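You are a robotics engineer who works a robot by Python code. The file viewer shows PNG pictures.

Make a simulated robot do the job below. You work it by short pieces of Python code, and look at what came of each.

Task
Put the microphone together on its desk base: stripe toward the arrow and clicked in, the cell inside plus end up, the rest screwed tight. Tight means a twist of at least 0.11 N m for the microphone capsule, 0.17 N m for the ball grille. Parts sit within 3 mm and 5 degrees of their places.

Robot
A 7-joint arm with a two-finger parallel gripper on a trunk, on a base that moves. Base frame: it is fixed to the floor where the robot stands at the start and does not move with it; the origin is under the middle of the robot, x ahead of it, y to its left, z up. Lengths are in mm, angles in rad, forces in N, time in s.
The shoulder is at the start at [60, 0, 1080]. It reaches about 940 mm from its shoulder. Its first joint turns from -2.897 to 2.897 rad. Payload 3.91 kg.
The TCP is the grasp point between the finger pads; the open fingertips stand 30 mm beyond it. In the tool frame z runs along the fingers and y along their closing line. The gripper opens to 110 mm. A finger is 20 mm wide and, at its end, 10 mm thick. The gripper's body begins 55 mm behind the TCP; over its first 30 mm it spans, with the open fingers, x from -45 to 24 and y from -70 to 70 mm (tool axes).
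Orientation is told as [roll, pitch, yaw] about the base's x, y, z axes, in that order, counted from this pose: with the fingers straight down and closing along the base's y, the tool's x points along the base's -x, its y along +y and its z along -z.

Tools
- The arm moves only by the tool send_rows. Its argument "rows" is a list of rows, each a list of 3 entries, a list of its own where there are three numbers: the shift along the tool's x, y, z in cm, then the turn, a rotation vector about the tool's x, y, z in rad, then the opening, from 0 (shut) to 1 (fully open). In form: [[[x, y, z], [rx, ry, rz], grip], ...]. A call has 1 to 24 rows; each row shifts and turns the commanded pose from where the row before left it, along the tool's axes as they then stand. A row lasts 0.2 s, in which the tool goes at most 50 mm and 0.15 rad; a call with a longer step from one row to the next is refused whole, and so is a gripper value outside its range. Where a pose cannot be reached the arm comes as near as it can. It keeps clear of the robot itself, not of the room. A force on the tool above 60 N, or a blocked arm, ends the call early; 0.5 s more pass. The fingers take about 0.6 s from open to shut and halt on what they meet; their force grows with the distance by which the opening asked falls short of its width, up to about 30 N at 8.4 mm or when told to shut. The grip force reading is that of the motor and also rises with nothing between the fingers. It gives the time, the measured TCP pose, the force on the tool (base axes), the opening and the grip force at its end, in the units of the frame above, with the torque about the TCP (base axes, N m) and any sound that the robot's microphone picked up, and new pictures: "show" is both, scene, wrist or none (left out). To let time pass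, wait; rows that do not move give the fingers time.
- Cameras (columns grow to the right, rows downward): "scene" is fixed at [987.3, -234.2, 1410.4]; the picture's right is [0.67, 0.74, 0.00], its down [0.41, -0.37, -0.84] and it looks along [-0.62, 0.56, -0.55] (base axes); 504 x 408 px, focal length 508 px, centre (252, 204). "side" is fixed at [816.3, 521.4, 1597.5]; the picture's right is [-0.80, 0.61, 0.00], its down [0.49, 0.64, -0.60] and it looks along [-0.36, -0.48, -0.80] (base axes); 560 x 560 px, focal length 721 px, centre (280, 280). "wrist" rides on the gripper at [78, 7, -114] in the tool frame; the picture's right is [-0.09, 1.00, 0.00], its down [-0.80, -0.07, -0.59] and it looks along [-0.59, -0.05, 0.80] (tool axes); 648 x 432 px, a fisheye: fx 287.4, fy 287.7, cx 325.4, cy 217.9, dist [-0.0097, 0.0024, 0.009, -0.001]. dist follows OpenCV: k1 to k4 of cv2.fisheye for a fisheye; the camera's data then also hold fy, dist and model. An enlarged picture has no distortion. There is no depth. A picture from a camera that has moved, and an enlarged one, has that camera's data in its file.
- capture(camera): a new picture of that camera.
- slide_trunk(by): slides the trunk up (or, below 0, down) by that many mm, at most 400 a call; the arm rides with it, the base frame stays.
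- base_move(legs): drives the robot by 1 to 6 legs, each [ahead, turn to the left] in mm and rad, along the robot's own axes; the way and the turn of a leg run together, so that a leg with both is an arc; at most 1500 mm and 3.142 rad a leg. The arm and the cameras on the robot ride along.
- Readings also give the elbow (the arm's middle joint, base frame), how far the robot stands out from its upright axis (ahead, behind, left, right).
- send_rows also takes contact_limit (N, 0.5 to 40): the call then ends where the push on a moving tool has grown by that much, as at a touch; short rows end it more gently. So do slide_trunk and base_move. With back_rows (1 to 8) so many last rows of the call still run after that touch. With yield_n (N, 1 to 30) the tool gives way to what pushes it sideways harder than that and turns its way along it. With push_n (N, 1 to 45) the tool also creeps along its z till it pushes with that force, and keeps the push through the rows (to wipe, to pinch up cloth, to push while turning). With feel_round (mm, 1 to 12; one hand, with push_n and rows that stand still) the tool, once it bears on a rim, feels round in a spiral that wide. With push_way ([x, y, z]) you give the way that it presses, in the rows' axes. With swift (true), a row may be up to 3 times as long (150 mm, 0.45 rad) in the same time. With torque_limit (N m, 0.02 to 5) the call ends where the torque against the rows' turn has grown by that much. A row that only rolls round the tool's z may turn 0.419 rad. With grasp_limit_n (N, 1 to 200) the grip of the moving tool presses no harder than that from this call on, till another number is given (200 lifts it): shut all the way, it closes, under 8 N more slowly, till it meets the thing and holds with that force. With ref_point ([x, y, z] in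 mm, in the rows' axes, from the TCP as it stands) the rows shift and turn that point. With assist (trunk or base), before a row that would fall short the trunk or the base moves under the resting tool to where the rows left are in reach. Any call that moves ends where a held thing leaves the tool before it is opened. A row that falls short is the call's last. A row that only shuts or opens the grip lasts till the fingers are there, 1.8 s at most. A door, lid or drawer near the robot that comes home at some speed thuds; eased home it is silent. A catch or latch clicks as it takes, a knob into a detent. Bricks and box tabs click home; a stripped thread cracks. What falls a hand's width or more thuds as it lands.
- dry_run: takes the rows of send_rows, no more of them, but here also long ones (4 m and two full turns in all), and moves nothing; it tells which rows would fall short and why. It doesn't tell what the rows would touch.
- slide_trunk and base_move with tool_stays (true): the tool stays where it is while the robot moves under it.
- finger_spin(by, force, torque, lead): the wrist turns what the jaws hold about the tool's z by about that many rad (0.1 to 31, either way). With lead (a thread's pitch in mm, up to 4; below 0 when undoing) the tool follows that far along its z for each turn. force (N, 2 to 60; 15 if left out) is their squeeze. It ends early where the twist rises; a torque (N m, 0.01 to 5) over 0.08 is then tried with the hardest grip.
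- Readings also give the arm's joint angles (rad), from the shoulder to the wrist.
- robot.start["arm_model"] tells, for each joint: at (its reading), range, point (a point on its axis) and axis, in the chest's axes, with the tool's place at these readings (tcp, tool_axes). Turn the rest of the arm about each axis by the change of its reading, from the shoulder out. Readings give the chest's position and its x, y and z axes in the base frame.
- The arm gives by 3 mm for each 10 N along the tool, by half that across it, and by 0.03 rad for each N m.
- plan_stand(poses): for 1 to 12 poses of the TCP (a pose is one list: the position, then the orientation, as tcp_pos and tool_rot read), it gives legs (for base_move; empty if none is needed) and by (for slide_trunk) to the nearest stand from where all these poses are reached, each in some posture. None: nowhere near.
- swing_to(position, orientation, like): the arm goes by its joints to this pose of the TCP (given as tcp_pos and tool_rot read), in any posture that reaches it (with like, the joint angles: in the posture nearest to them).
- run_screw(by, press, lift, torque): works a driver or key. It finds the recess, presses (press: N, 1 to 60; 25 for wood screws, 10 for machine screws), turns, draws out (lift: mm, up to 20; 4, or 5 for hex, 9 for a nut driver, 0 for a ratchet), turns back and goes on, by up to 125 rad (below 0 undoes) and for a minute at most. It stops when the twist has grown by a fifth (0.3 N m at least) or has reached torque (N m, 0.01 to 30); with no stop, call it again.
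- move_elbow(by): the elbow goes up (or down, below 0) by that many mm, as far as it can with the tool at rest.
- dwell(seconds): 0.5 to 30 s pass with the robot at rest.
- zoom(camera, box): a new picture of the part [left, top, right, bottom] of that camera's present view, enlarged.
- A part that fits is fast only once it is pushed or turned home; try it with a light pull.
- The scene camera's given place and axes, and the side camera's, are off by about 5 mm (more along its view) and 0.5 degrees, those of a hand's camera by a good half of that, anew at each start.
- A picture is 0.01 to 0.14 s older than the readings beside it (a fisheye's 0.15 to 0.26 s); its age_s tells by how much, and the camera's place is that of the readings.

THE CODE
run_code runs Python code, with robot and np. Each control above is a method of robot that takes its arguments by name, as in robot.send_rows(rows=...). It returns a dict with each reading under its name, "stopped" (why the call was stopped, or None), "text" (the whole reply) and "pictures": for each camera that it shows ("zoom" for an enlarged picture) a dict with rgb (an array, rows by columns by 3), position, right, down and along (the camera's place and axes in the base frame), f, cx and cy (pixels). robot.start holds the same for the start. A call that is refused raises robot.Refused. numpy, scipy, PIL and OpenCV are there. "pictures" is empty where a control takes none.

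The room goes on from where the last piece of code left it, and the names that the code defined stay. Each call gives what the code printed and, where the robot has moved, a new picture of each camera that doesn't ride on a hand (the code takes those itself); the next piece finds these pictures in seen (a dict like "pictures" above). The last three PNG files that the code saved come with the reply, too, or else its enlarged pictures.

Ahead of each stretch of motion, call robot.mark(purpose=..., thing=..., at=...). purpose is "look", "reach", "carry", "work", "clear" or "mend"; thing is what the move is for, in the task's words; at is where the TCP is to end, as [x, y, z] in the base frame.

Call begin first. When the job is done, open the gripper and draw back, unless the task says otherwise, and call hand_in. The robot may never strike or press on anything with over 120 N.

Request:
begin()

```text
The code runs in /workdir/runs/start0.
time_s: 0.0
tcp_pos: [344.3, 207.4, 1188.2]
tool_rot: [0.0, 0.001, 0.0]
force: [1.7, -0.4, -1.1]
moment: [-0.01, 0.0, 0.01]
opening: 110.3
grip_force: 0.1
joint angles: [-0.728, -0.082, -0.091, 1.957, -0.007, 1.267, 0.639]
elbow: [67.6, -0.5, 1461.7]
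trunk travel left (down, up): [-525.0, 85.0]
robot x, y, heading: [-1.0, -2.6, 0.002]
stands out: [399.0, 250.0, 277.0, 258.0]
chest position: [-0.1, 0.7, 1079.2]
chest axes: [[1.0, 0.0, 0.0], [0.0, 1.0, -0.0001], [0.0, 0.0001, 1.0]]
at 0 s; pictures: scene, side
```

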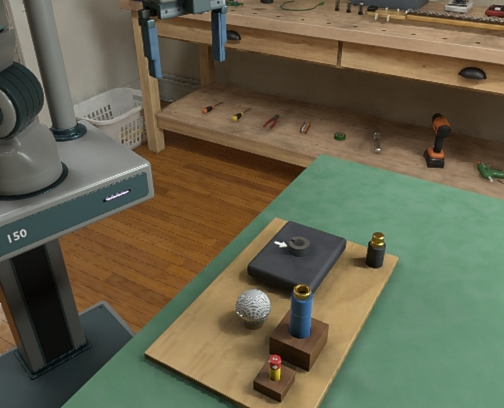

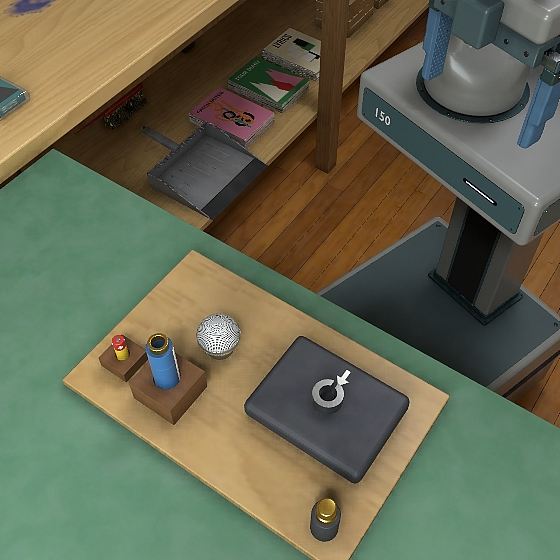

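```python
from PIL import Image
import json
print(robot.start.keys())
print(robot.start['text'])
print(robot.start['arm_model'])
for k,v in robot.start['pictures'].items():
    print(k,{a:b for a,b in v.items() if a!='rgb'})
def save(p,name):
    Image.fromarray(np.asarray(p['rgb']).astype('uint8')).save(name)
z1=robot.zoom(camera='side',box=[80,290,260,440]); save(z1['pictures']['zoom'],'a.png')
print(z1['text'])
print({a:b for a,b in z1['pictures']['zoom'].items() if a!='rgb'})
z2=robot.zoom(camera='side',box=[230,320,430,555]); save(z2['pictures']['zoom'],'b.png')
z3=robot.zoom(camera='scene',box=[220,210,410,408]); save(z3['pictures']['zoom'],'c.png')
```

```text
dict_keys(['stopped', 'text', 'time_s', 'tcp_pos', 'tool_rot', 'force', 'moment', 'opening', 'grip_force', 'joint angles', 'elbow', 'trunk travel left (down, up)', 'robot x, y, heading', 'stands out', 'chest position', 'chest axes', 'pictures', 'arm_model'])
time_s: 0.0
tcp_pos: [344.3, 207.4, 1188.2]
tool_rot: [0.0, 0.001, 0.0]
force: [1.7, -0.4, -1.1]
moment: [-0.01, 0.0, 0.01]
opening: 110.3
grip_force: 0.1
joint angles: [-0.728, -0.082, -0.091, 1.957, -0.007, 1.267, 0.639]
elbow: [67.6, -0.5, 1461.7]
trunk travel left (down, up): [-525.0, 85.0]
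robot x, y, heading: [-1.0, -2.6, 0.002]
stands out: [399.0, 250.0, 277.0, 258.0]
chest position: [-0.1, 0.7, 1079.2]
chest axes: [[1.0, 0.0, 0.0], [0.0, 1.0, -0.0001], [0.0, 0.0001, 1.0]]
{'at': [-0.72745, -0.08221, -0.09163, 1.95599, -0.00785, 1.26746, 0.63862], 'range': [[-2.86234, 2.86234], [-1.46608, 2.05949], [-2.56563, 2.56563], [0.03491, 2.56563], [-2.86234, 2.86234], [-2.00713, 2.00713], [-3.00197, 3.00197]], 'point': [[60.0, -0.1, -159.9], [60.0, -0.1, 0.1], [53.0, -6.4, 113.7], [67.0, 1.4, 381.9], [162.1, 71.6, 384.5], [344.5, 207.0, 313.4], [344.5, 207.0, 243.4]], 'axis': [[0.0, 0.0001, -1.0], [-0.6649, 0.7469, 0.0001], [-0.0613, -0.0547, 0.9966], [-0.5941, 0.8044, 0.0076], [0.7663, 0.5688, -0.2986], [-0.596, 0.803, 0.0001], [0.0, 0.0002, -1.0]], 'slides': [False, False, False, False, False, False, False], 'tcp': [344.5, 207.0, 108.4], 'tool_axes': [[-1.0, 0.0001, 0.0], [0.0001, 1.0, 0.0002], [0.0, 0.0002, -1.0]]}
scene {'position': array([ 987.3, -234.2, 1410.4]), 'right': array([0.6683, 0.7439, 0.    ]), 'down': array([ 0.4084, -0.3669, -0.8358]), 'along': array([-0.6217,  0.5586, -0.5491]), 'f': 507.6, 'cx': 252.0, 'cy': 204.0, 'age_s': 0.095}
wrist {'position': array([ 266.8,  213.9, 1302.1]), 'right': array([ 8.700e-02,  9.962e-01, -7.000e-04]), 'down': array([ 0.8016, -0.0696,  0.5939]), 'along': array([ 0.5916, -0.0521, -0.8046]), 'f': 287.4, 'cx': 325.4, 'cy': 217.9, 'fy': 287.7, 'dist': array([-0.0097,  0.0024,  0.009 , -0.001 ]), 'model': 'fisheye', 'age_s': 0.24}
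side {'position': array([ 816.3,  521.4, 1597.5]), 'right': array([-0.795 ,  0.6066,  0.    ]), 'down': array([ 0.4858,  0.6366, -0.5989]), 'along': array([-0.3633, -0.4761, -0.8008]), 'f': 720.7, 'cx': 280.0, 'cy': 280.0, 'age_s': 0.1}
3.11 times; it has an f, cx and cy of its own
{'position': array([ 816.3,  521.4, 1597.5]), 'right': array([-0.795 ,  0.6066,  0.    ]), 'down': array([ 0.4858,  0.6366, -0.5989]), 'along': array([-0.3633, -0.4761, -0.8008]), 'f': 2242.2, 'cx': 622.2, 'cy': 15.6, 'age_s': 0.1}
at 0 s; pictures: a.png, b.png, c.png
```

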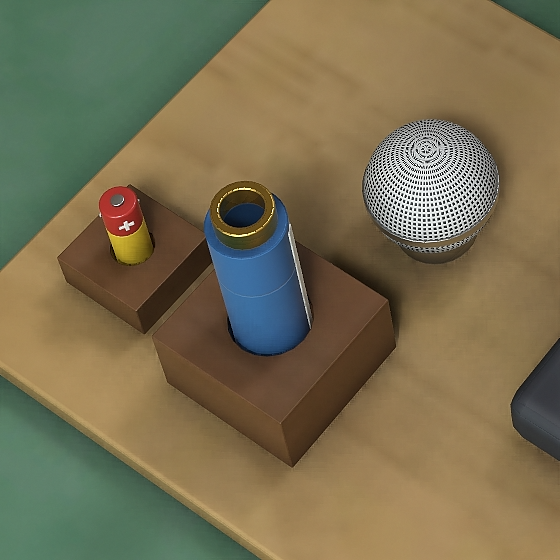

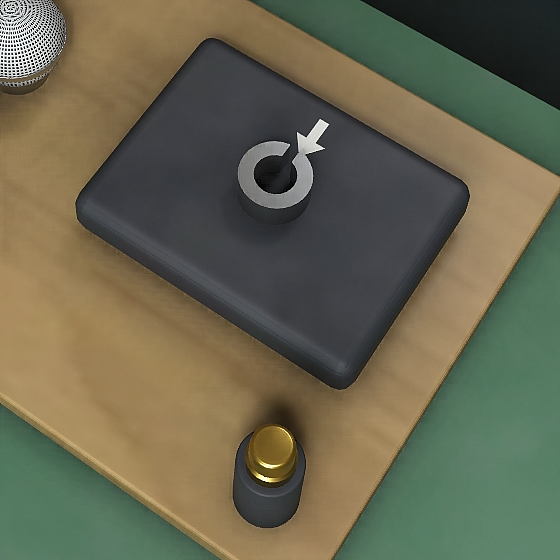

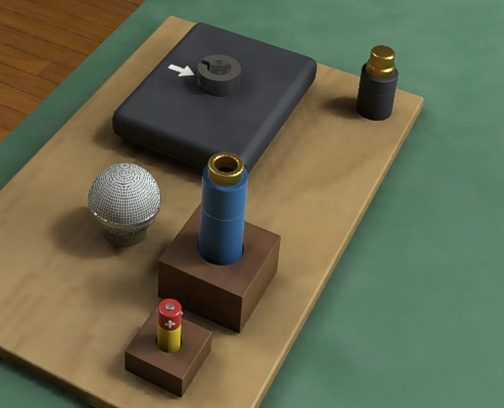

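```python
Z={}
def zoom(cam,cx,cy,w,name=None):
    W,H={'side':(560,560),'scene':(504,408),'wrist':(648,432)}[cam]
    h=w*H/W
    r=robot.zoom(camera=cam,box=[int(round(cx-w/2)),int(round(cy-h/2)),int(round(cx+w/2)),int(round(cy+h/2))])
    p=r['pictures']['zoom']
    if name: 
        Z[name]=p; save(p,name+'.png')
    return p
zoom('side',160,362,90,'s_handle')
zoom('side',331,390,70,'s_sock')
zoom('side',326,518,70,'s_caps')
print(Z['s_handle']['f'],Z['s_handle']['rgb'].shape)
```

```text
4484.4 (560, 560, 3)
at 0 s; pictures: s_handle.png, s_sock.png, s_caps.png
```

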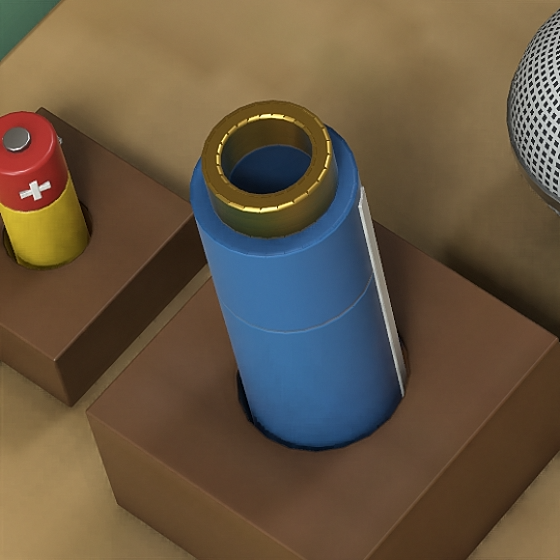

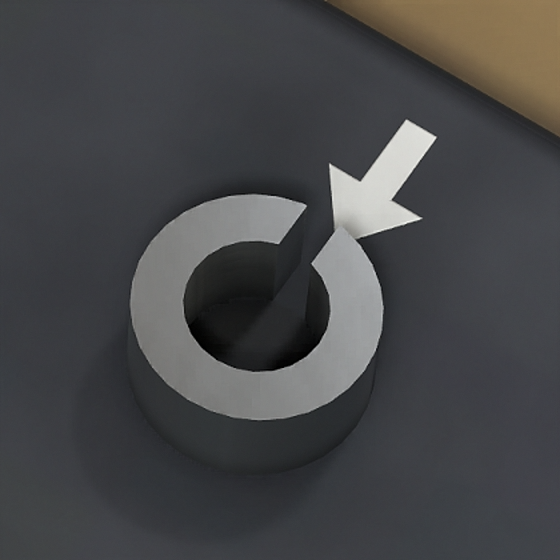

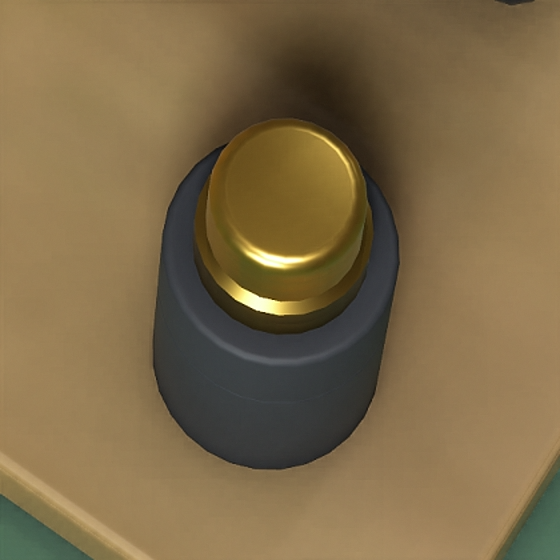

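```python
zoom('scene',300,316,96,'c_handle')
zoom('scene',295,246,70,'c_sock')
zoom('scene',376,250,70,'c_caps')
```

```text
at 0 s; pictures: c_handle.png, c_sock.png, c_caps.png
```

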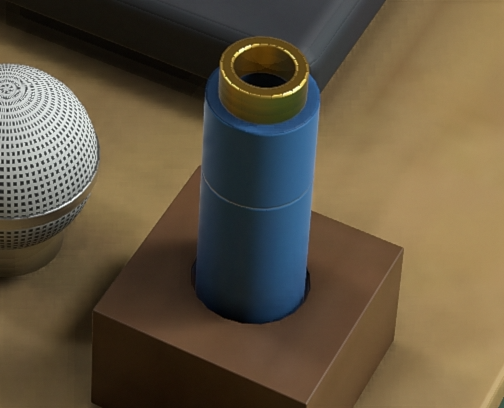

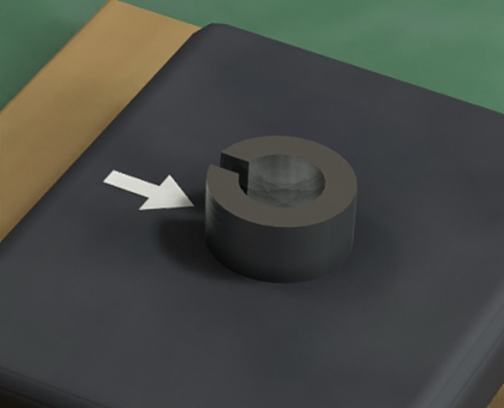

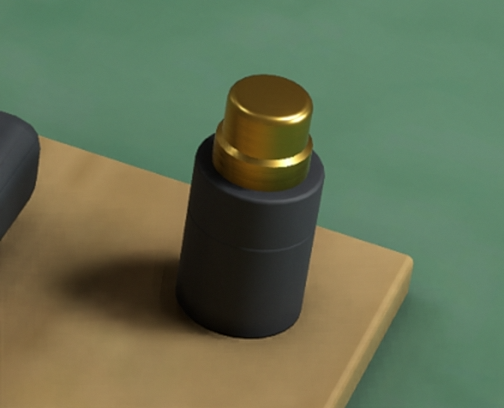

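```python
zoom('scene',275,372,70,'c_cell')
zoom('scene',253,309,70,'c_gr')
zoom('side',121,353,60,'s_cell')
```

```text
at 0 s; pictures: c_cell.png, c_gr.png, s_cell.png
```

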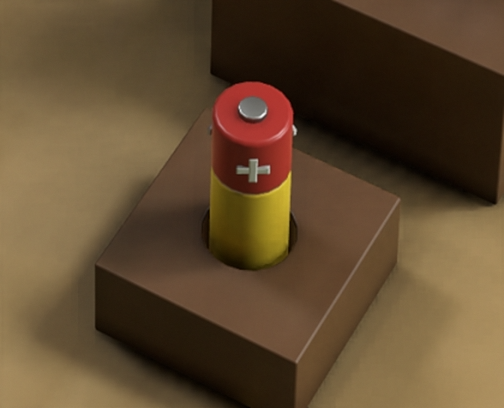

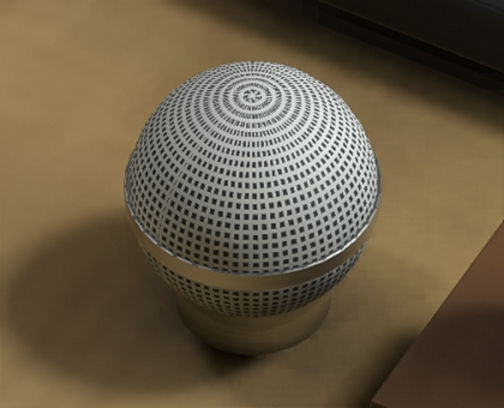

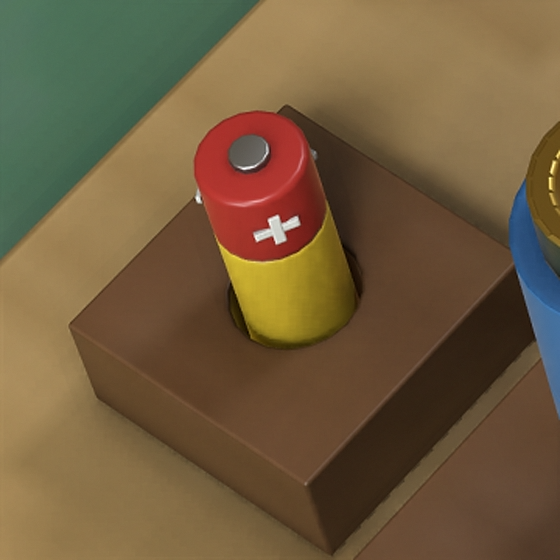

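```python
zoom('side',218,336,70,'s_gr')
w=robot.capture(camera='wrist')['pictures']['wrist']; save(w,'w.png')
```

```text
at 0 s; pictures: s_gr.png, w.png
```

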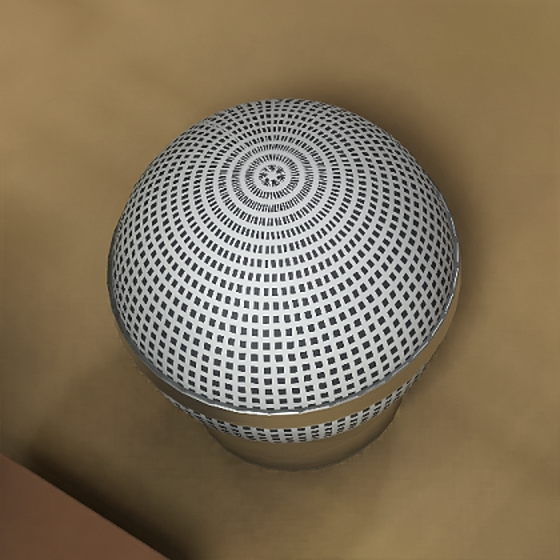

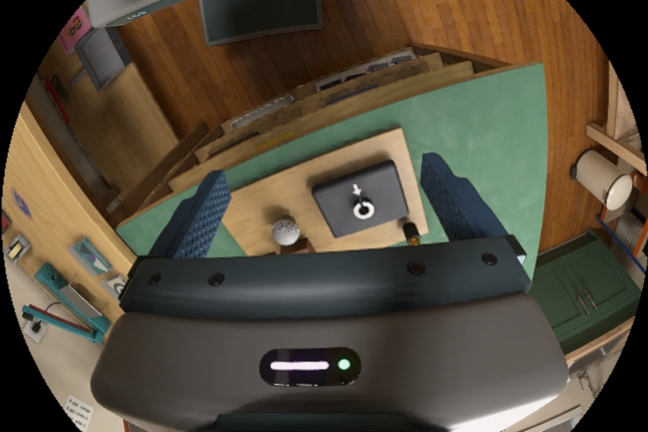

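```python
import cv2
from scipy.optimize import least_squares
from scipy.spatial.transform import Rotation as Rot
np.set_printoptions(precision=2,suppress=True,linewidth=150)
def ray(p,u,v):
    if p.get('model')=='fisheye':
        K=np.array([[p['f'],0,p['cx']],[0,p['fy'],p['cy']],[0,0,1.]])
        xy=cv2.fisheye.undistortPoints(np.array([[[u,v]]],float),K,np.array(p['dist'],float).reshape(4,1))[0,0]
        d=xy[0]*p['right']+xy[1]*p['down']+p['along']
    else:
        d=(u-p['cx'])/p['f']*p['right']+(v-p['cy'])/p['f']*p['down']+p['along']
    return np.array(p['position'],float),d/np.linalg.norm(d)
def proj(p,X):
    X=np.atleast_2d(X)-p['position']
    c=np.stack([X@p['right'],X@p['down'],X@p['along']],1)
    if p.get('model')=='fisheye':
        r=np.hypot(c[:,0],c[:,1]); th=np.arctan2(r,c[:,2]); k=p['dist']
        td=th*(1+k[0]*th**2+k[1]*th**4+k[2]*th**6+k[3]*th**8)
        return np.stack([p['cx']+p['f']*td*c[:,0]/r,p['cy']+p['fy']*td*c[:,1]/r],1)
    return np.stack([p['cx']+p['f']*c[:,0]/c[:,2],p['cy']+p['f']*c[:,1]/c[:,2]],1)
def tri(*obs):
    A=np.zeros((3,3));b=np.zeros(3);R=[]
    for p,u,v in obs:
        o,d=ray(p,u,v);M=np.eye(3)-np.outer(d,d);A+=M;b+=M@o;R.append((o,M))
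    X=np.linalg.solve(A,b)
    return X,np.array([np.linalg.norm(M@(X-o)) for o,M in R])
def onz(p,u,v,z):
    o,d=ray(p,u,v);return o+d*(z-o[2])/d[2]
print('handle top',tri((Z['s_handle'],268,155),(Z['c_handle'],264,66)))
print('sock top',tri((Z['s_sock'],257,306),(Z['c_sock'],282,180)))
print('caps top',tri((Z['s_caps'],287,190),(Z['c_caps'],269,97)))
print('cell top',tri((Z['s_cell'],249,152),(Z['c_cell'],253,107)))
print('gr top',tri((Z['s_gr'],272,176),(Z['c_gr'],253,96)))
print('arrow tip',tri((Z['s_sock'],336,242),(Z['c_sock'],193,206)))
print('arrow tailL',tri((Z['s_sock'],407,120),(Z['c_sock'],103,181)))
print('arrow tailR',tri((Z['s_sock'],437,137),(Z['c_sock'],114,170)))
print('cellblock corner',tri((Z['s_cell'],70,325),(Z['c_cell'],297,362)))
print('cellblock corner2',tri((Z['s_cell'],307,485),(Z['c_cell'],400,200)))
print('cellblock corner2 b',tri((Z['s_cell'],331,553),(Z['c_cell'],397,260)))
print('handle block',tri((Z['s_handle'],87,411),(Z['c_handle'],307,403)))
print('handle block',tri((Z['s_handle'],558,340),(Z['c_handle'],199,166)))
```

```text
handle top (array([676.25, 132.62, 966.64]), array([1.64, 1.64]))
sock top (array([551.95, 261.04, 904.31]), array([0.93, 0.93]))
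caps top (array([634.9 , 358.43, 917.03]), array([1.07, 1.07]))
cell top (array([697.63,  66.28, 908.51]), array([1.81, 1.81]))
gr top (array([598.34, 118.88, 913.23]), array([1.36, 1.36]))
arrow tip (array([531.11, 254.19, 888.47]), array([0.74, 0.74]))
arrow tailL (array([510.55, 245.35, 888.37]), array([0.88, 0.88]))
arrow tailR (array([509.18, 250.09, 888.48]), array([0.73, 0.73]))
cellblock corner (array([722.42,  53.73, 876.2 ]), array([1.77, 1.77]))
cellblock corner2 (array([710.48,  91.02, 875.69]), array([1.61, 1.61]))
cellblock corner2 b (array([710.54,  91.31, 859.04]), array([1.6, 1.6]))
handle block (array([713.73, 113.9 , 893.49]), array([1.58, 1.58]))
handle block (array([639.24, 152.11, 892.73]), array([1.56, 1.56]))
at 0 s; pictures: none, as the robot has not moved
```

```python
zoom('scene',185,50,120,'c_f0')
zoom('side',485,90,150,'s_f0')
p=zoom('wrist',362,200,108,'w0_sock')
print({a:b for a,b in p.items() if a!='rgb'})
```

```text
{'position': array([ 266.8,  213.9, 1302.1]), 'right': array([ 0.09,  1.  , -0.  ]), 'down': array([ 0.8 , -0.07,  0.59]), 'along': array([ 0.59, -0.05, -0.8 ]), 'f': 1653.2, 'cx': 101.1, 'cy': 432.2, 'age_s': 0.24}
at 0 s; pictures: c_f0.png, s_f0.png, w0_sock.png
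```

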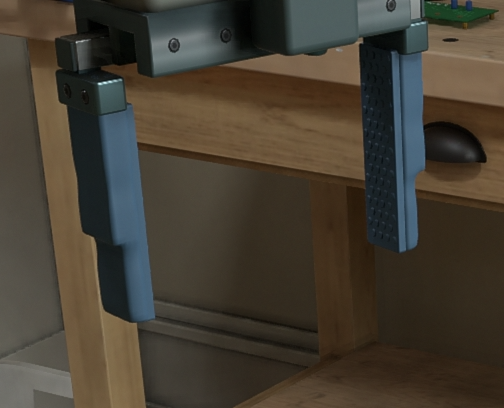

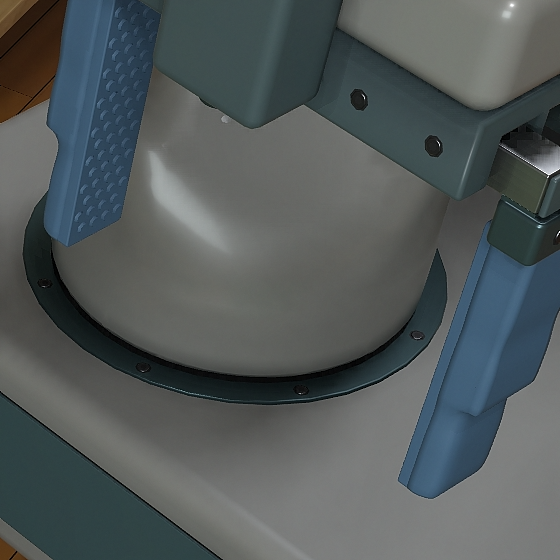

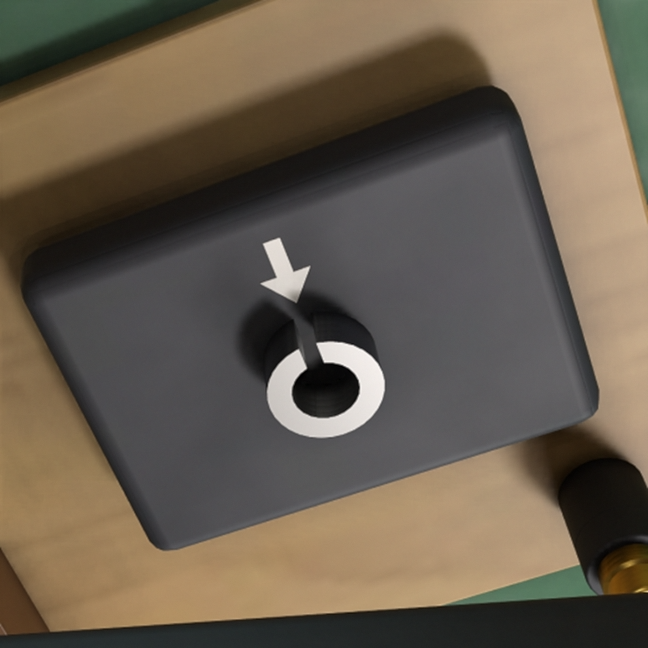

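```python
def crop(p,box,s,name,pts=None,grid=True):
    im=np.asarray(p['rgb']).astype('uint8')
    l,t,r,b=box
    c=cv2.resize(im[t:b,l:r],None,fx=s,fy=s,interpolation=cv2.INTER_CUBIC).copy()
    if pts is not None:
        for u,v in np.atleast_2d(pts):
            cv2.circle(c,(int(round((u-l)*s)),int(round((v-t)*s))),1,(255,0,0),-1)
    if grid:
        for u in range((l//20+1)*20,r,20):
            cv2.line(c,(int((u-l)*s),0),(int((u-l)*s),6),(255,255,0),1); cv2.putText(c,str(u),(int((u-l)*s)-10,16),0,0.35,(255,255,0),1)
        for v in range((t//20+1)*20,b,20):
            cv2.line(c,(0,int((v-t)*s)),(6,int((v-t)*s)),(255,255,0),1); cv2.putText(c,str(v),(8,int((v-t)*s)+4),0,0.35,(255,255,0),1)
    Image.fromarray(c).save(name)
crop(Z['s_handle'],(300,150,450,430),3,'a.png')
p=zoom('wrist',287,232,108,'w0_gr')
p=zoom('side',193,260,90,'s_bc')
```

```text
at 0 s; pictures: a.png, w0_gr.png, s_bc.png
```

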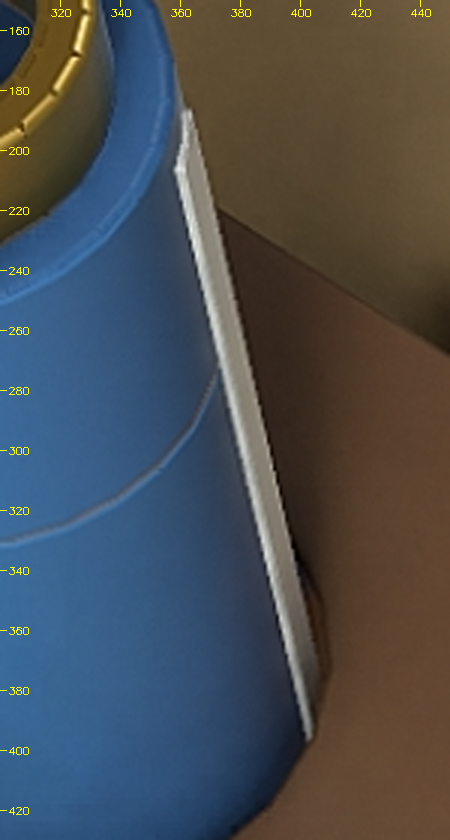

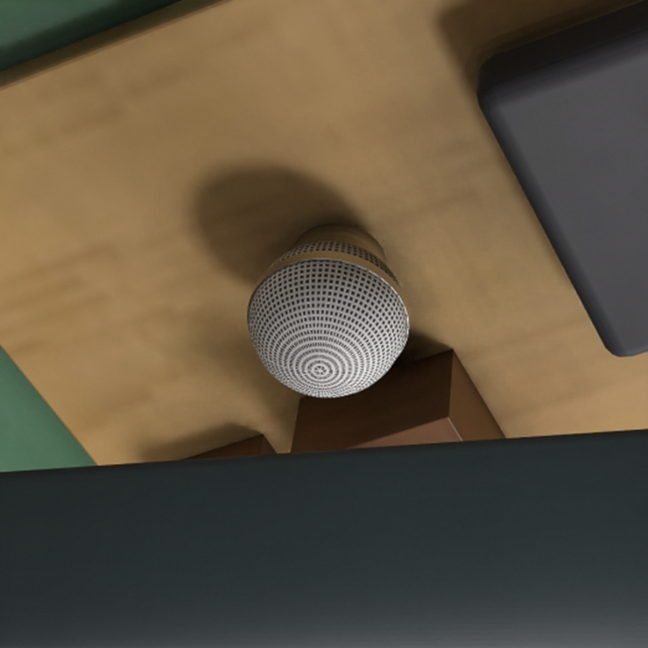

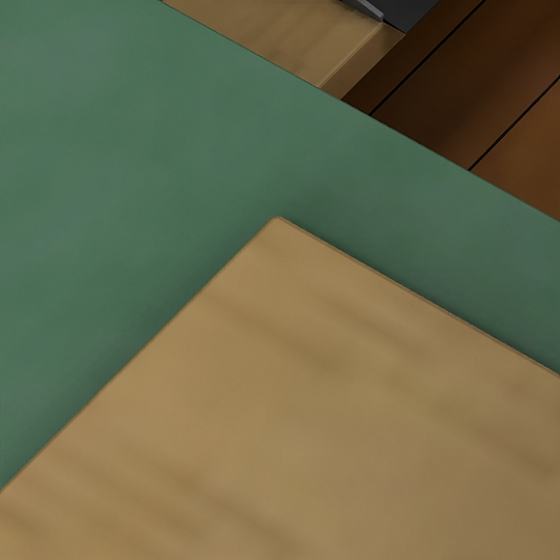

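```python
c=onz(Z['s_handle'],268,155,966.6); print(c)
for z in [956,954,952,950]:
    a=onz(Z['s_handle'],360.5,206,z)-c; b=onz(Z['s_handle'],363.7,187,z)-c
    m=(a+b)/2
    print(z,a,b,np.hypot(*m[:2]),np.degrees(np.arctan2(m[1],m[0])),np.degrees(np.arctan2(*(b-a)[[1,0]]))-90,np.linalg.norm(a-b))
print('sock 3cams',tri((Z['s_sock'],257,306),(Z['c_sock'],282,180),(Z['w0_sock'],325.5,389.5)))
print('gr 3cams',tri((Z['s_gr'],272,176),(Z['c_gr'],253,96),(Z['w0_gr'],320,370)))

R0=np.diag([-1.,1,-1])
def Rof(rot): return Rot.from_euler('xyz',rot).as_matrix()@R0
def Ryaw(deg): return Rof([0,0,np.radians(deg)])
def rows_from(P,R,g,way):
    rows=[]
    for (p,r,gg) in way:
        d=R.T@(np.array(p)-P)/10
        rv=Rot.from_matrix(R.T@r).as_rotvec()
        rows.append([[float(x) for x in d],[float(x) for x in rv],float(gg)])
        P,R=np.array(p,float),r
    return rows
st=robot.start
P=np.array(st['tcp_pos']);R=Rof(st['tool_rot'])
way=[([676,133,1010],Ryaw(-45),.5),([676,133,945],Ryaw(-45),.5),([676,133,1020],Ryaw(-45),.5),([552,261,1020],Ryaw(17.5),.5),([552,261,975],Ryaw(17.5),.5),([697,66,1040],Ryaw(17.5),.5),([697,66,915],Ryaw(17.5),.5),([635,358,1100],Ryaw(17.5),.5),([635,358,900],Ryaw(17.5),.5)]
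print(robot.dry_run(rows=rows_from(P,R,1,way))['text'])
```

```text
[677.82 133.46 966.6 ]
956 [ -9.33  11.36 -10.6 ] [-11.73   8.55 -10.6 ] 14.491678103736778 136.61762029610378 -220.53616843494243 3.699446995036235
954 [ -9.79  10.19 -12.6 ] [-12.2    7.37 -12.6 ] 14.069097054954087 141.41072707571405 -220.53616843494171 3.710980734693407
952 [-10.25   9.01 -14.6 ] [-12.67   6.18 -14.6 ] 13.750614745858469 146.46280350616595 -220.5361684349416 3.722514474350536
950 [-10.71   7.84 -16.6 ] [-13.14   5.   -16.6 ] 13.543576931676496 151.71145126812507 -220.53616843494206 3.7340482140076214
sock 3cams (array([551.43, 258.85, 903.18]), array([2.19, 2.44, 3.69]))
gr 3cams (array([597.86, 115.78, 913.03]), array([3.45, 2.65, 4.91]))
every row is in reach
at 0 s; pictures: scene, side
```

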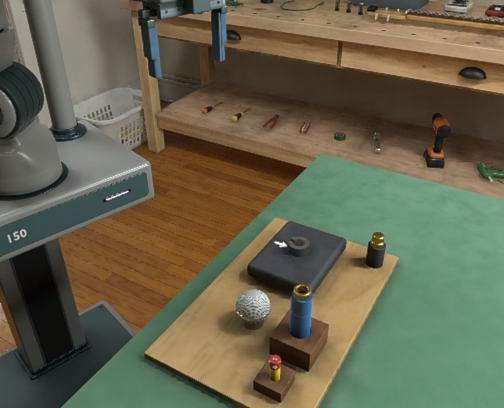

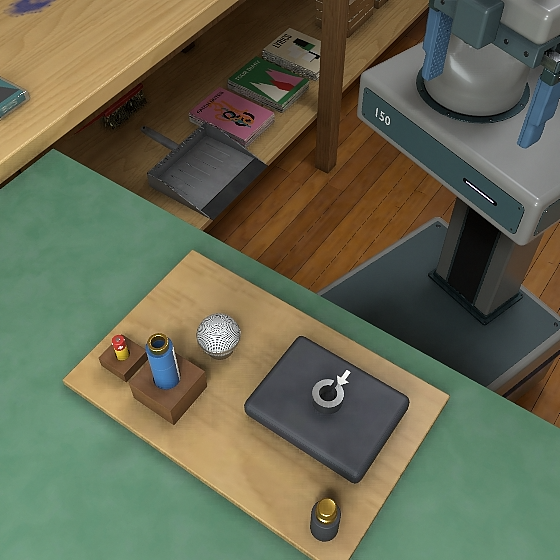

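```python
from scipy.spatial.transform import Slerp
from scipy.interpolate import PchipInterpolator
class S: pass
cmd=S(); cmd.P=np.array(st['tcp_pos'],float); cmd.R=Rof(st['tool_rot']); cmd.g=1.0
last=st
LOG=[]
def show(r):
    print('\n'.join(l for l in r['text'].split('\n') if not l.startswith(('chest','stands','trunk','robot x','elbow'))))
def bez(ctrl,t):
    c=np.array(ctrl,float)
    while len(c)>1: c=c[:-1]*(1-t)+c[1:]*t
    return c[0]
def plan(ctrl,R1=None,g1=None,vmax=42,n=None,rot_span=(0,1),g_span=(0,1),curve=None):
    """smooth path from the commanded pose through Bezier control points"""
    R1=cmd.R if R1 is None else R1; g1=cmd.g if g1 is None else g1
    if curve is None:
        ts=np.linspace(0,1,400); C=np.array([bez([cmd.P]+[np.array(c,float) for c in ctrl],t) for t in ts])
    else: C=curve
    s=np.r_[0,np.cumsum(np.linalg.norm(np.diff(C,axis=0),axis=1))]; L=s[-1]
    rv=Rot.from_matrix(cmd.R.T@R1).as_rotvec()
    for N in ([n] if n else range(2,25)):
        k=(np.arange(N)+.5)/N
        v=np.minimum(1,np.sin(np.pi*k)*1.5); u=np.cumsum(v)/v.sum()
        fr=np.clip((u-rot_span[0])/(rot_span[1]-rot_span[0]),0,1)
        if np.diff(np.r_[0,u]).max()*L<=vmax and np.diff(np.r_[0,fr]).max()*np.linalg.norm(rv)<=0.145: break
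    fg=np.clip((u-g_span[0])/(g_span[1]-g_span[0]),0,1)
    way=[]
    for a,b,c in zip(u,fr,fg):
        p=np.array([np.interp(a*L,s,C[:,i]) for i in range(3)])
        way.append((p,cmd.R@Rot.from_rotvec(rv*b).as_matrix(),cmd.g+(g1-cmd.g)*c))
    return way
def run(way,quiet=False,**kw):
    global last
    rows=rows_from(cmd.P,cmd.R,cmd.g,way)
    r=robot.send_rows(rows=rows,**kw); last=r; LOG.append(r)
    if r['stopped'] is None and 'push_n' not in kw and 'yield_n' not in kw:
        cmd.P,cmd.R,cmd.g=np.array(way[-1][0],float),way[-1][1],way[-1][2]
    else:
        cmd.P,cmd.R,cmd.g=np.array(r['tcp_pos'],float),Rof(r['tool_rot']),way[-1][2]
    if not quiet: show(r); print('cmd',cmd.P,'stopped',r['stopped'])
    return r
robot.mark(purpose='reach',thing='microphone handle',at=[675,130,945])
way=plan([[600,150,1150],[675,130,1100],[675,130,1012]],Ryaw(-43),0.55,rot_span=(0,.85),g_span=(0.1,.85))
print(len(way))
r=run(way,show='wrist')
save(r['pictures']['wrist'],'w.png')
POSE={'0':(np.array(st['tcp_pos']),Rof(st['tool_rot'])),'1':(np.array(r['tcp_pos']),Rof(r['tool_rot']))}
```

```text
13
time_s: 3.0
tcp_pos: [676.0, 130.2, 1012.0]
tool_rot: [0.001, 0.0, -0.752]
force: [0.4, -1.1, -0.6]
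moment: [0.01, 0.0, 0.03]
opening: 61.0
grip_force: 0.0
joint angles: [-0.358, 0.792, -0.272, 1.208, 0.209, 1.168, 0.834]
joints allow a turn about the tool's z of: [2.443, -4.363]
cmd [ 675.  130. 1012.] stopped None
at 3 s; pictures: scene, side, w.png
```

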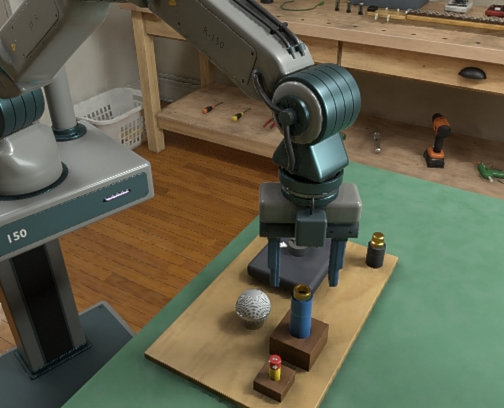

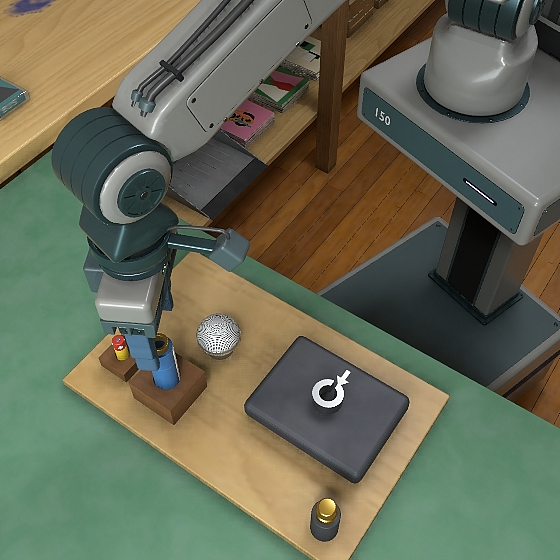

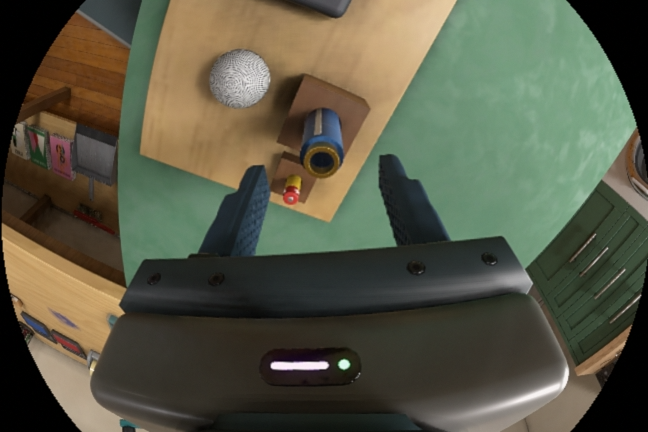

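```python
p=zoom('wrist',322,135,108,'w1_handle'); print({a:b for a,b in p.items() if a!='rgb'})
p=zoom('wrist',322,170,180,'w1_f')
p=zoom('scene',304,275,96,'c_f1')
```

```text
{'position': array([ 623.6,  188.5, 1126.6]), 'right': array([ 0.75,  0.67, -0.  ]), 'down': array([ 0.54, -0.6 ,  0.59]), 'along': array([ 0.4 , -0.44, -0.8 ]), 'f': 1601.7, 'cx': 344.7, 'cy': 812.7, 'age_s': 0.233}
at 3 s; pictures: w1_handle.png, w1_f.png, c_f1.png
```

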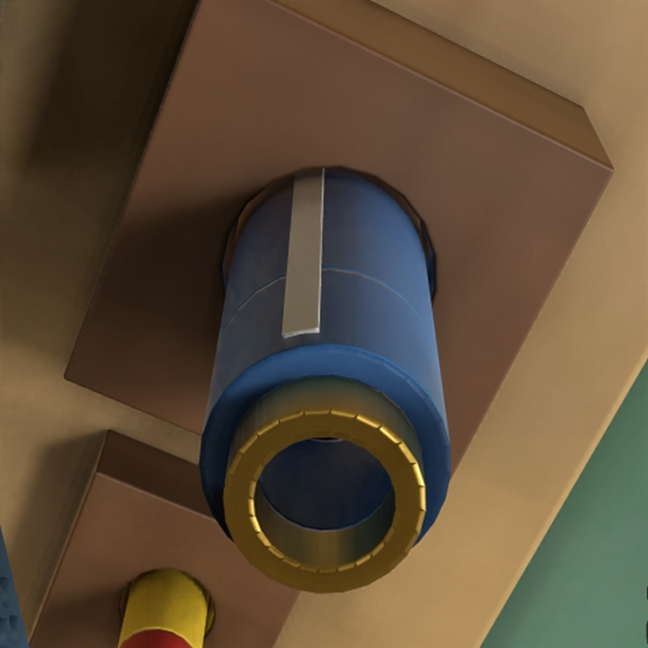

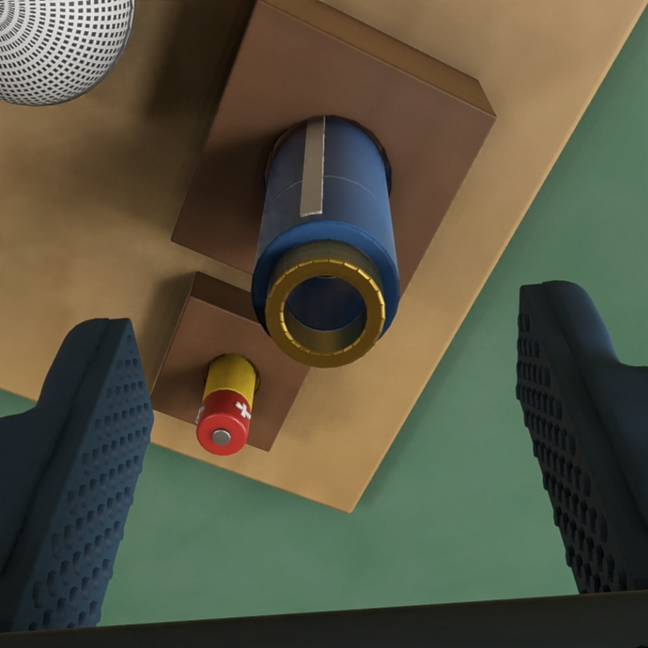

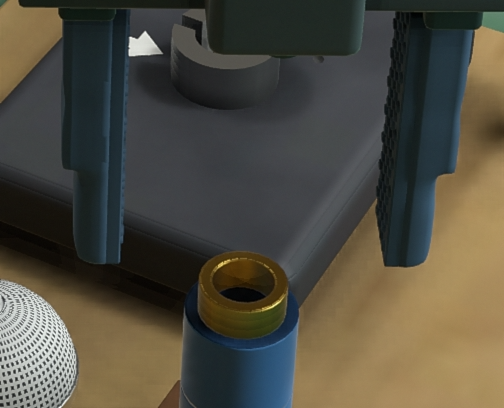

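```python
p=zoom('wrist',292,182,80,'w1_cell')
p=zoom('wrist',242,80,108,'w1_gr')
p=zoom('side',150,325,110,'s_f1')
```

```text
at 3 s; pictures: w1_cell.png, w1_gr.png, s_f1.png
```

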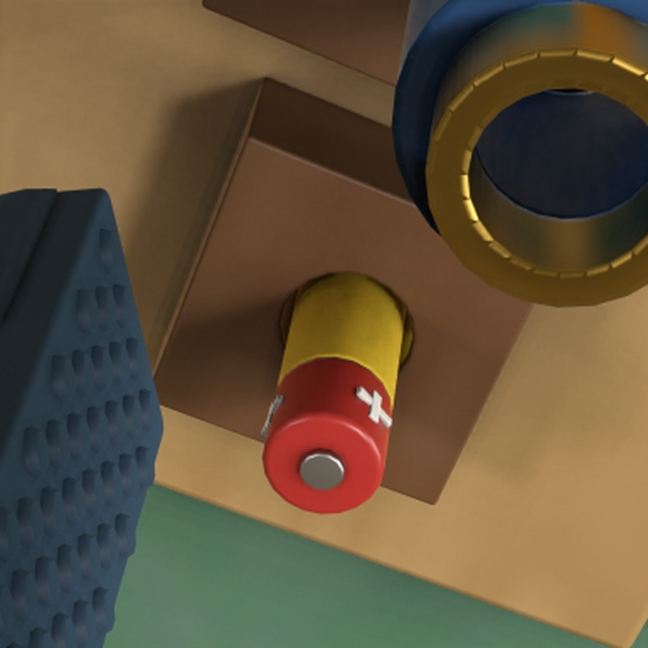

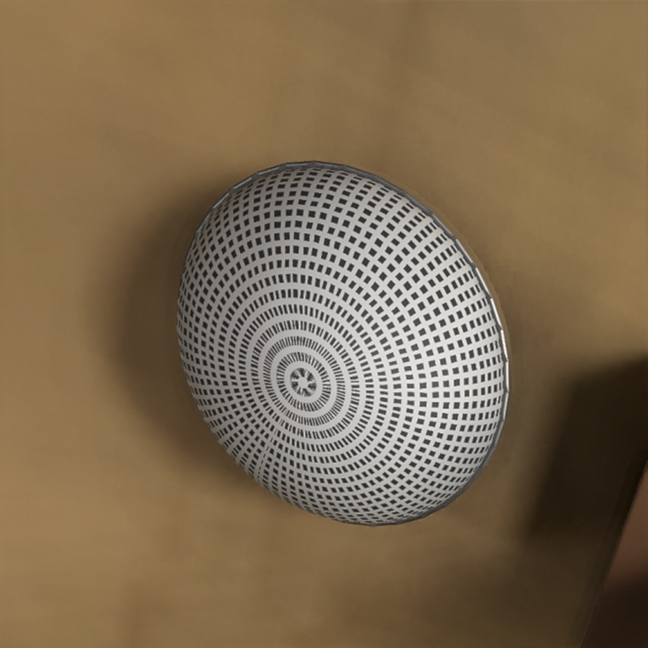

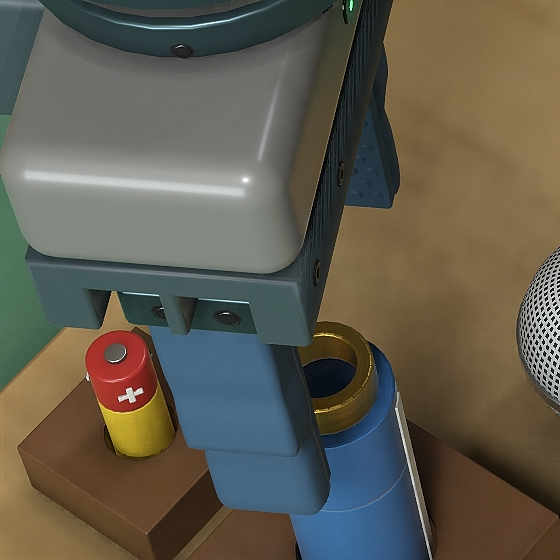

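```python
OPEN={'0':110.3,'1':61.0}
def tool2w(k,x): P,R=POSE[k]; return P+R@np.array(x,float)
for name,k in [('w1_f','1'),('c_f1','1'),('s_f1','1'),('c_f0','0'),('s_f0','0')]:
    o=OPEN[k]/2
    print(name,{(sx,sy):proj(Z[name],tool2w(k,[sx*10,sy*o,30]))[0].round(1).tolist() for sx in(1,-1) for sy in (1,-1)})
crop(Z['w1_f'],(40,290,200,450),4,'a.png')
crop(Z['w1_f'],(480,260,640,420),4,'b.png')
crop(Z['c_f1'],(60,180,450,290),3,'c.png')
```

```text
w1_f {(1, 1): [518.3, 295.6], (1, -1): [151.3, 325.5], (-1, 1): [515.5, 400.8], (-1, -1): [174.0, 426.6]}
c_f1 {(1, 1): [368.9, 214.4], (1, -1): [115.7, 211.2], (-1, 1): [377.6, 271.4], (-1, -1): [117.6, 268.0]}
s_f1 {(1, 1): [328.6, 445.7], (1, -1): [388.4, 188.1], (-1, 1): [227.2, 436.8], (-1, -1): [291.8, 180.1]}
c_f0 {(1, 1): [358.9, 232.7], (1, -1): [116.9, 295.6], (-1, 1): [391.2, 244.7], (-1, -1): [147.8, 309.6]}
s_f0 {(1, 1): [450.8, 427.0], (1, -1): [124.6, 200.2], (-1, 1): [394.8, 461.4], (-1, -1): [69.5, 229.6]}
at 3 s; pictures: a.png, b.png, c.png
```

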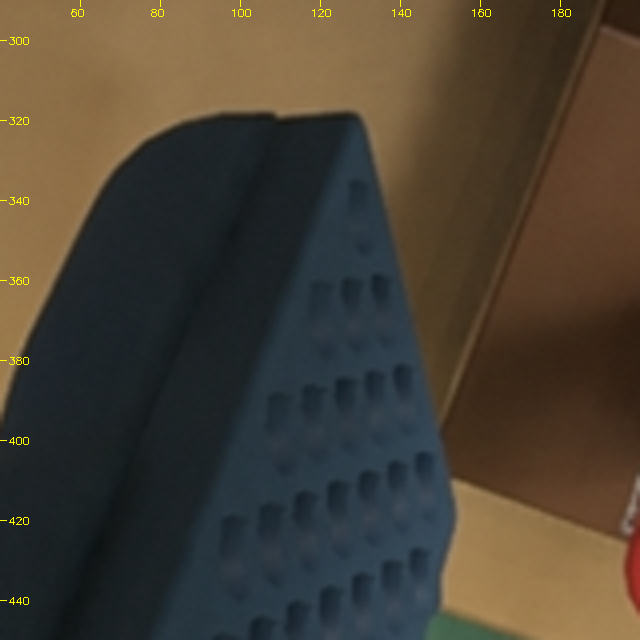

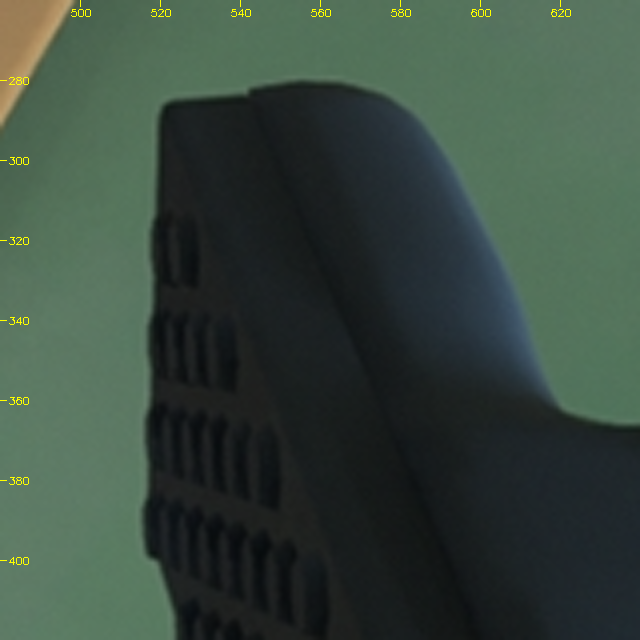

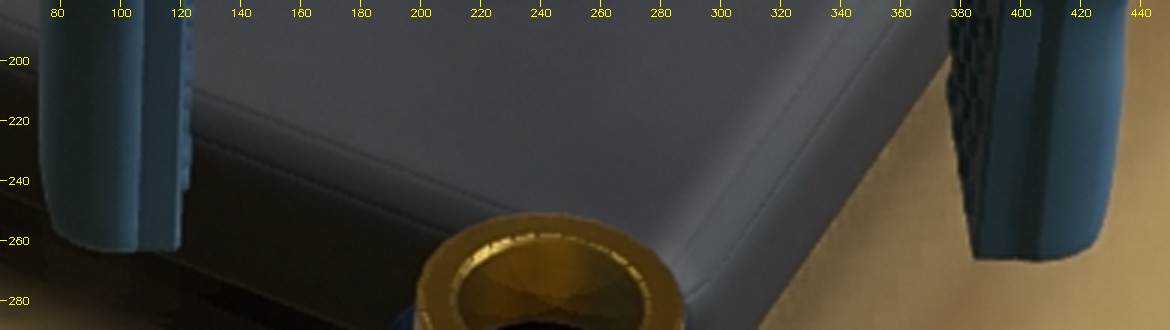

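```python
Z['z1']=z1['pictures']['zoom']; Z['z2']=z2['pictures']['zoom']; Z['z3']=z3['pictures']['zoom']
def camof(n): return 'side' if n[0]=='s' or n in('z1','z2') else 'scene' if n[0]=='c' or n=='z3' else 'wrist'
OBS={
'nub':[('s_cell',249,152),('c_cell',253,107),('w1_cell',322,471)],
'gr':[('s_gr',272,176),('c_gr',253,96),('w0_gr',320,370),('w1_gr',303,382)],
'tailL':[('s_sock',407,120),('c_sock',103,181),('w0_sock',262,243)],
'tailR':[('s_sock',437,137),('c_sock',114,170),('w0_sock',279,238)],
'wingL':[('s_sock',329,163),('c_sock',139,210),('w0_sock',261,284)],
'wingR':[('s_sock',422,218),('c_sock',169,175),('w0_sock',311,266)],
'tip':[('c_sock',193,206),('w0_sock',297,303)],
'A':[('s_cell',70,325),('c_cell',297,362),('w1_cell',434,504)],
'B':[('s_cell',307,485),('c_cell',400,200)],
'D':[('s_cell',286,104),('c_cell',96,265)],
'E':[('s_handle',87,411),('c_handle',307,403)],
'F':[('s_handle',558,340),('c_handle',199,166),('w0_gr',449,417)],
'G':[('w1_handle',613,168),('c_handle',403,248),('z1',293,417)],
'H':[('w1_handle',65,377),('c_handle',93,311)],
'htop':[('s_handle',268,155),('c_handle',264,66),('w1_handle',325,499)],
'sock':[('s_sock',257,306),('c_sock',282,180),('w0_sock',325.5,389.5)],
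'caps':[('s_caps',287,190),('c_caps',269,97)],
}
FOBS=[('w1_f','1',1,-1,130,318),('w1_f','1',-1,-1,154,420),('w1_f','1',1,1,520,285),
('c_f1','1',-1,-1,119.5,263),('c_f1','1',-1,1,384.5,266),
('s_f0','0',-1,-1,68,247),('s_f0','0',1,-1,122,217),('s_f0','0',-1,1,398,482),
('c_f0','0',-1,-1,155,319),('c_f0','0',-1,1,401,251),('c_f0','0',1,1,368,240)]
def corr(p,cam,c,pose=None,dp=None):
    q=dict(p); A=np.stack([p['right'],p['down'],p['along']],1)
    U,_,Vt=np.linalg.svd(A); A=U@Vt
    pos=np.array(p['position'],float)+A@c[:3]; A=A@Rot.from_rotvec(c[3:6]).as_matrix()
    if dp is not None:
        dR=Rot.from_rotvec(dp[3:]).as_matrix(); pos=pose[0]+dp[:3]+dR@(pos-pose[0]); A=dR@A
    q['position']=pos; q['right'],q['down'],q['along']=A.T
    return q
def pk(n): return n[1:].split('_')[0]
def BA(verbose=True):
    global CAL,PT,DP,FG
    names=list(OBS); ks=list(POSE)
    X0=[tri(*[(Z[n],u,v) for n,u,v in OBS[k]])[0] for k in names]
    def un(x):
        cal={'side':x[:6],'scene':x[6:12],'wrist':x[12:18]}; fg=x[18:21]
        dp={k:x[21+6*i:27+6*i] for i,k in enumerate(ks)}
        X=x[21+6*len(ks):].reshape(-1,3); return cal,fg,dp,X
    def res(x,det=False):
        cal,fg,dp,X=un(x); r=[];lab=[];cache={}
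        def C(n):
            if n not in cache:
                c=camof(n); cache[n]=corr(Z[n],c,cal[c],*( (POSE[pk(n)],dp[pk(n)]) if c=='wrist' else ()))
            return cache[n]
        for k,Xk in zip(names,X):
            for n,u,v in OBS[k]:
                r+=list((proj(C(n),Xk)[0]-[u,v])/1.0); lab.append((k,n))
        for n,k,sx,sy,u,v in FOBS:
            P,R=POSE[k]; d=dp[k]
            Xk=P+d[:3]+Rot.from_rotvec(d[3:]).as_matrix()@R@np.array([sx*(10+fg[0]),sy*(OPEN[k]/2+fg[1]),30+fg[2]])
            r+=list((proj(C(n),Xk)[0]-[u,v])/1.3); lab.append((f'f{sx},{sy}',n))
        if det: return lab,np.array(r).reshape(-1,2)
        for c in('side','scene'): r+=list(cal[c]/[3.5,3.5,6,.006,.006,.006])
        r+=list(cal['wrist']/[2,2,3,.0035,.0035,.0035]); r+=list(fg/[.5,1,.5])
        for k in ks: r+=list(dp[k]/[.35,.35,.35,.001,.001,.001])
        return np.array(r)
    x0=np.r_[np.zeros(21+6*len(ks)),np.ravel(X0)]
    s=least_squares(res,x0,loss='soft_l1',f_scale=2,x_scale='jac')
    CAL,FG,DP,X=un(s.x); PT=dict(zip(names,X))
    cov=np.linalg.inv(s.jac.T@s.jac); sd=np.sqrt(np.diag(cov))[21+6*len(ks):].reshape(-1,3)
    if verbose:
        lab,r=res(s.x,True)
        print('big:',[(l,e.round(1).tolist()) for l,e in zip(lab,r) if np.abs(e).max()>1.5],'rms',r.std())
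        for c in CAL: print(c,CAL[c][:3],np.degrees(CAL[c][3:]))
        print('fg',FG,{k:(v[:3],v[3:]*1000) for k,v in DP.items()})
        for k,e in zip(names,sd): print(k,PT[k],e)
def C(n):
    c=camof(n)
    if c=='wrist' and pk(n) in DP: return corr(Z[n],c,CAL[c],POSE[pk(n)],DP[pk(n)])
    return corr(Z[n],c,CAL[c])
BA()
```

```text
big: [(('G', 'z1'), [-12.0, 5.3])] rms 1.307234511550011
side [ 0.48 -1.06  0.06] [ 0.25 -0.02 -0.06]
scene [ 3.27  3.28 -5.58] [ 0.28 -0.42  0.13]
wrist [0.86 0.9  4.34] [ 0.04  0.28 -0.05]
fg [-0.12  0.95 -0.06] {'0': (array([-0.05,  0.31, -0.21]), array([ 0.63, -0.14,  0.06])), '1': (array([ 0.01, -0.31,  0.22]), array([-0.04,  0.35,  0.39]))}
nub [696.5   63.19 909.16] [0.44 0.47 0.74]
gr [596.67 115.83 914.26] [0.39 0.41 0.73]
tailL [508.31 242.3  889.87] [0.45 0.46 0.83]
tailR [506.91 247.04 890.08] [0.46 0.47 0.83]
wingL [521.62 241.08 889.99] [0.45 0.46 0.83]
wingR [516.89 255.56 889.96] [0.46 0.46 0.83]
tip [529.03 251.46 889.87] [0.49 0.51 0.85]
A [721.27  50.47 876.79] [0.48 0.51 0.8 ]
B [709.2   87.89 876.34] [0.48 0.49 0.79]
D [683.66  38.23 876.74] [0.47 0.51 0.82]
E [712.48 110.88 894.14] [0.48 0.49 0.78]
F [637.74 149.26 893.77] [0.44 0.45 0.79]
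G [694.08 167.26 894.27] [0.46 0.46 0.85]
H [655.86  92.52 893.72] [0.43 0.46 0.78]
htop [674.99 130.04 967.32] [0.38 0.4  0.67]
sock [549.81 258.16 905.58] [0.44 0.44 0.8 ]
caps [633.06 355.85 918.2 ] [0.56 0.5  0.87]
at 3 s; pictures: none, as the robot has not moved
```

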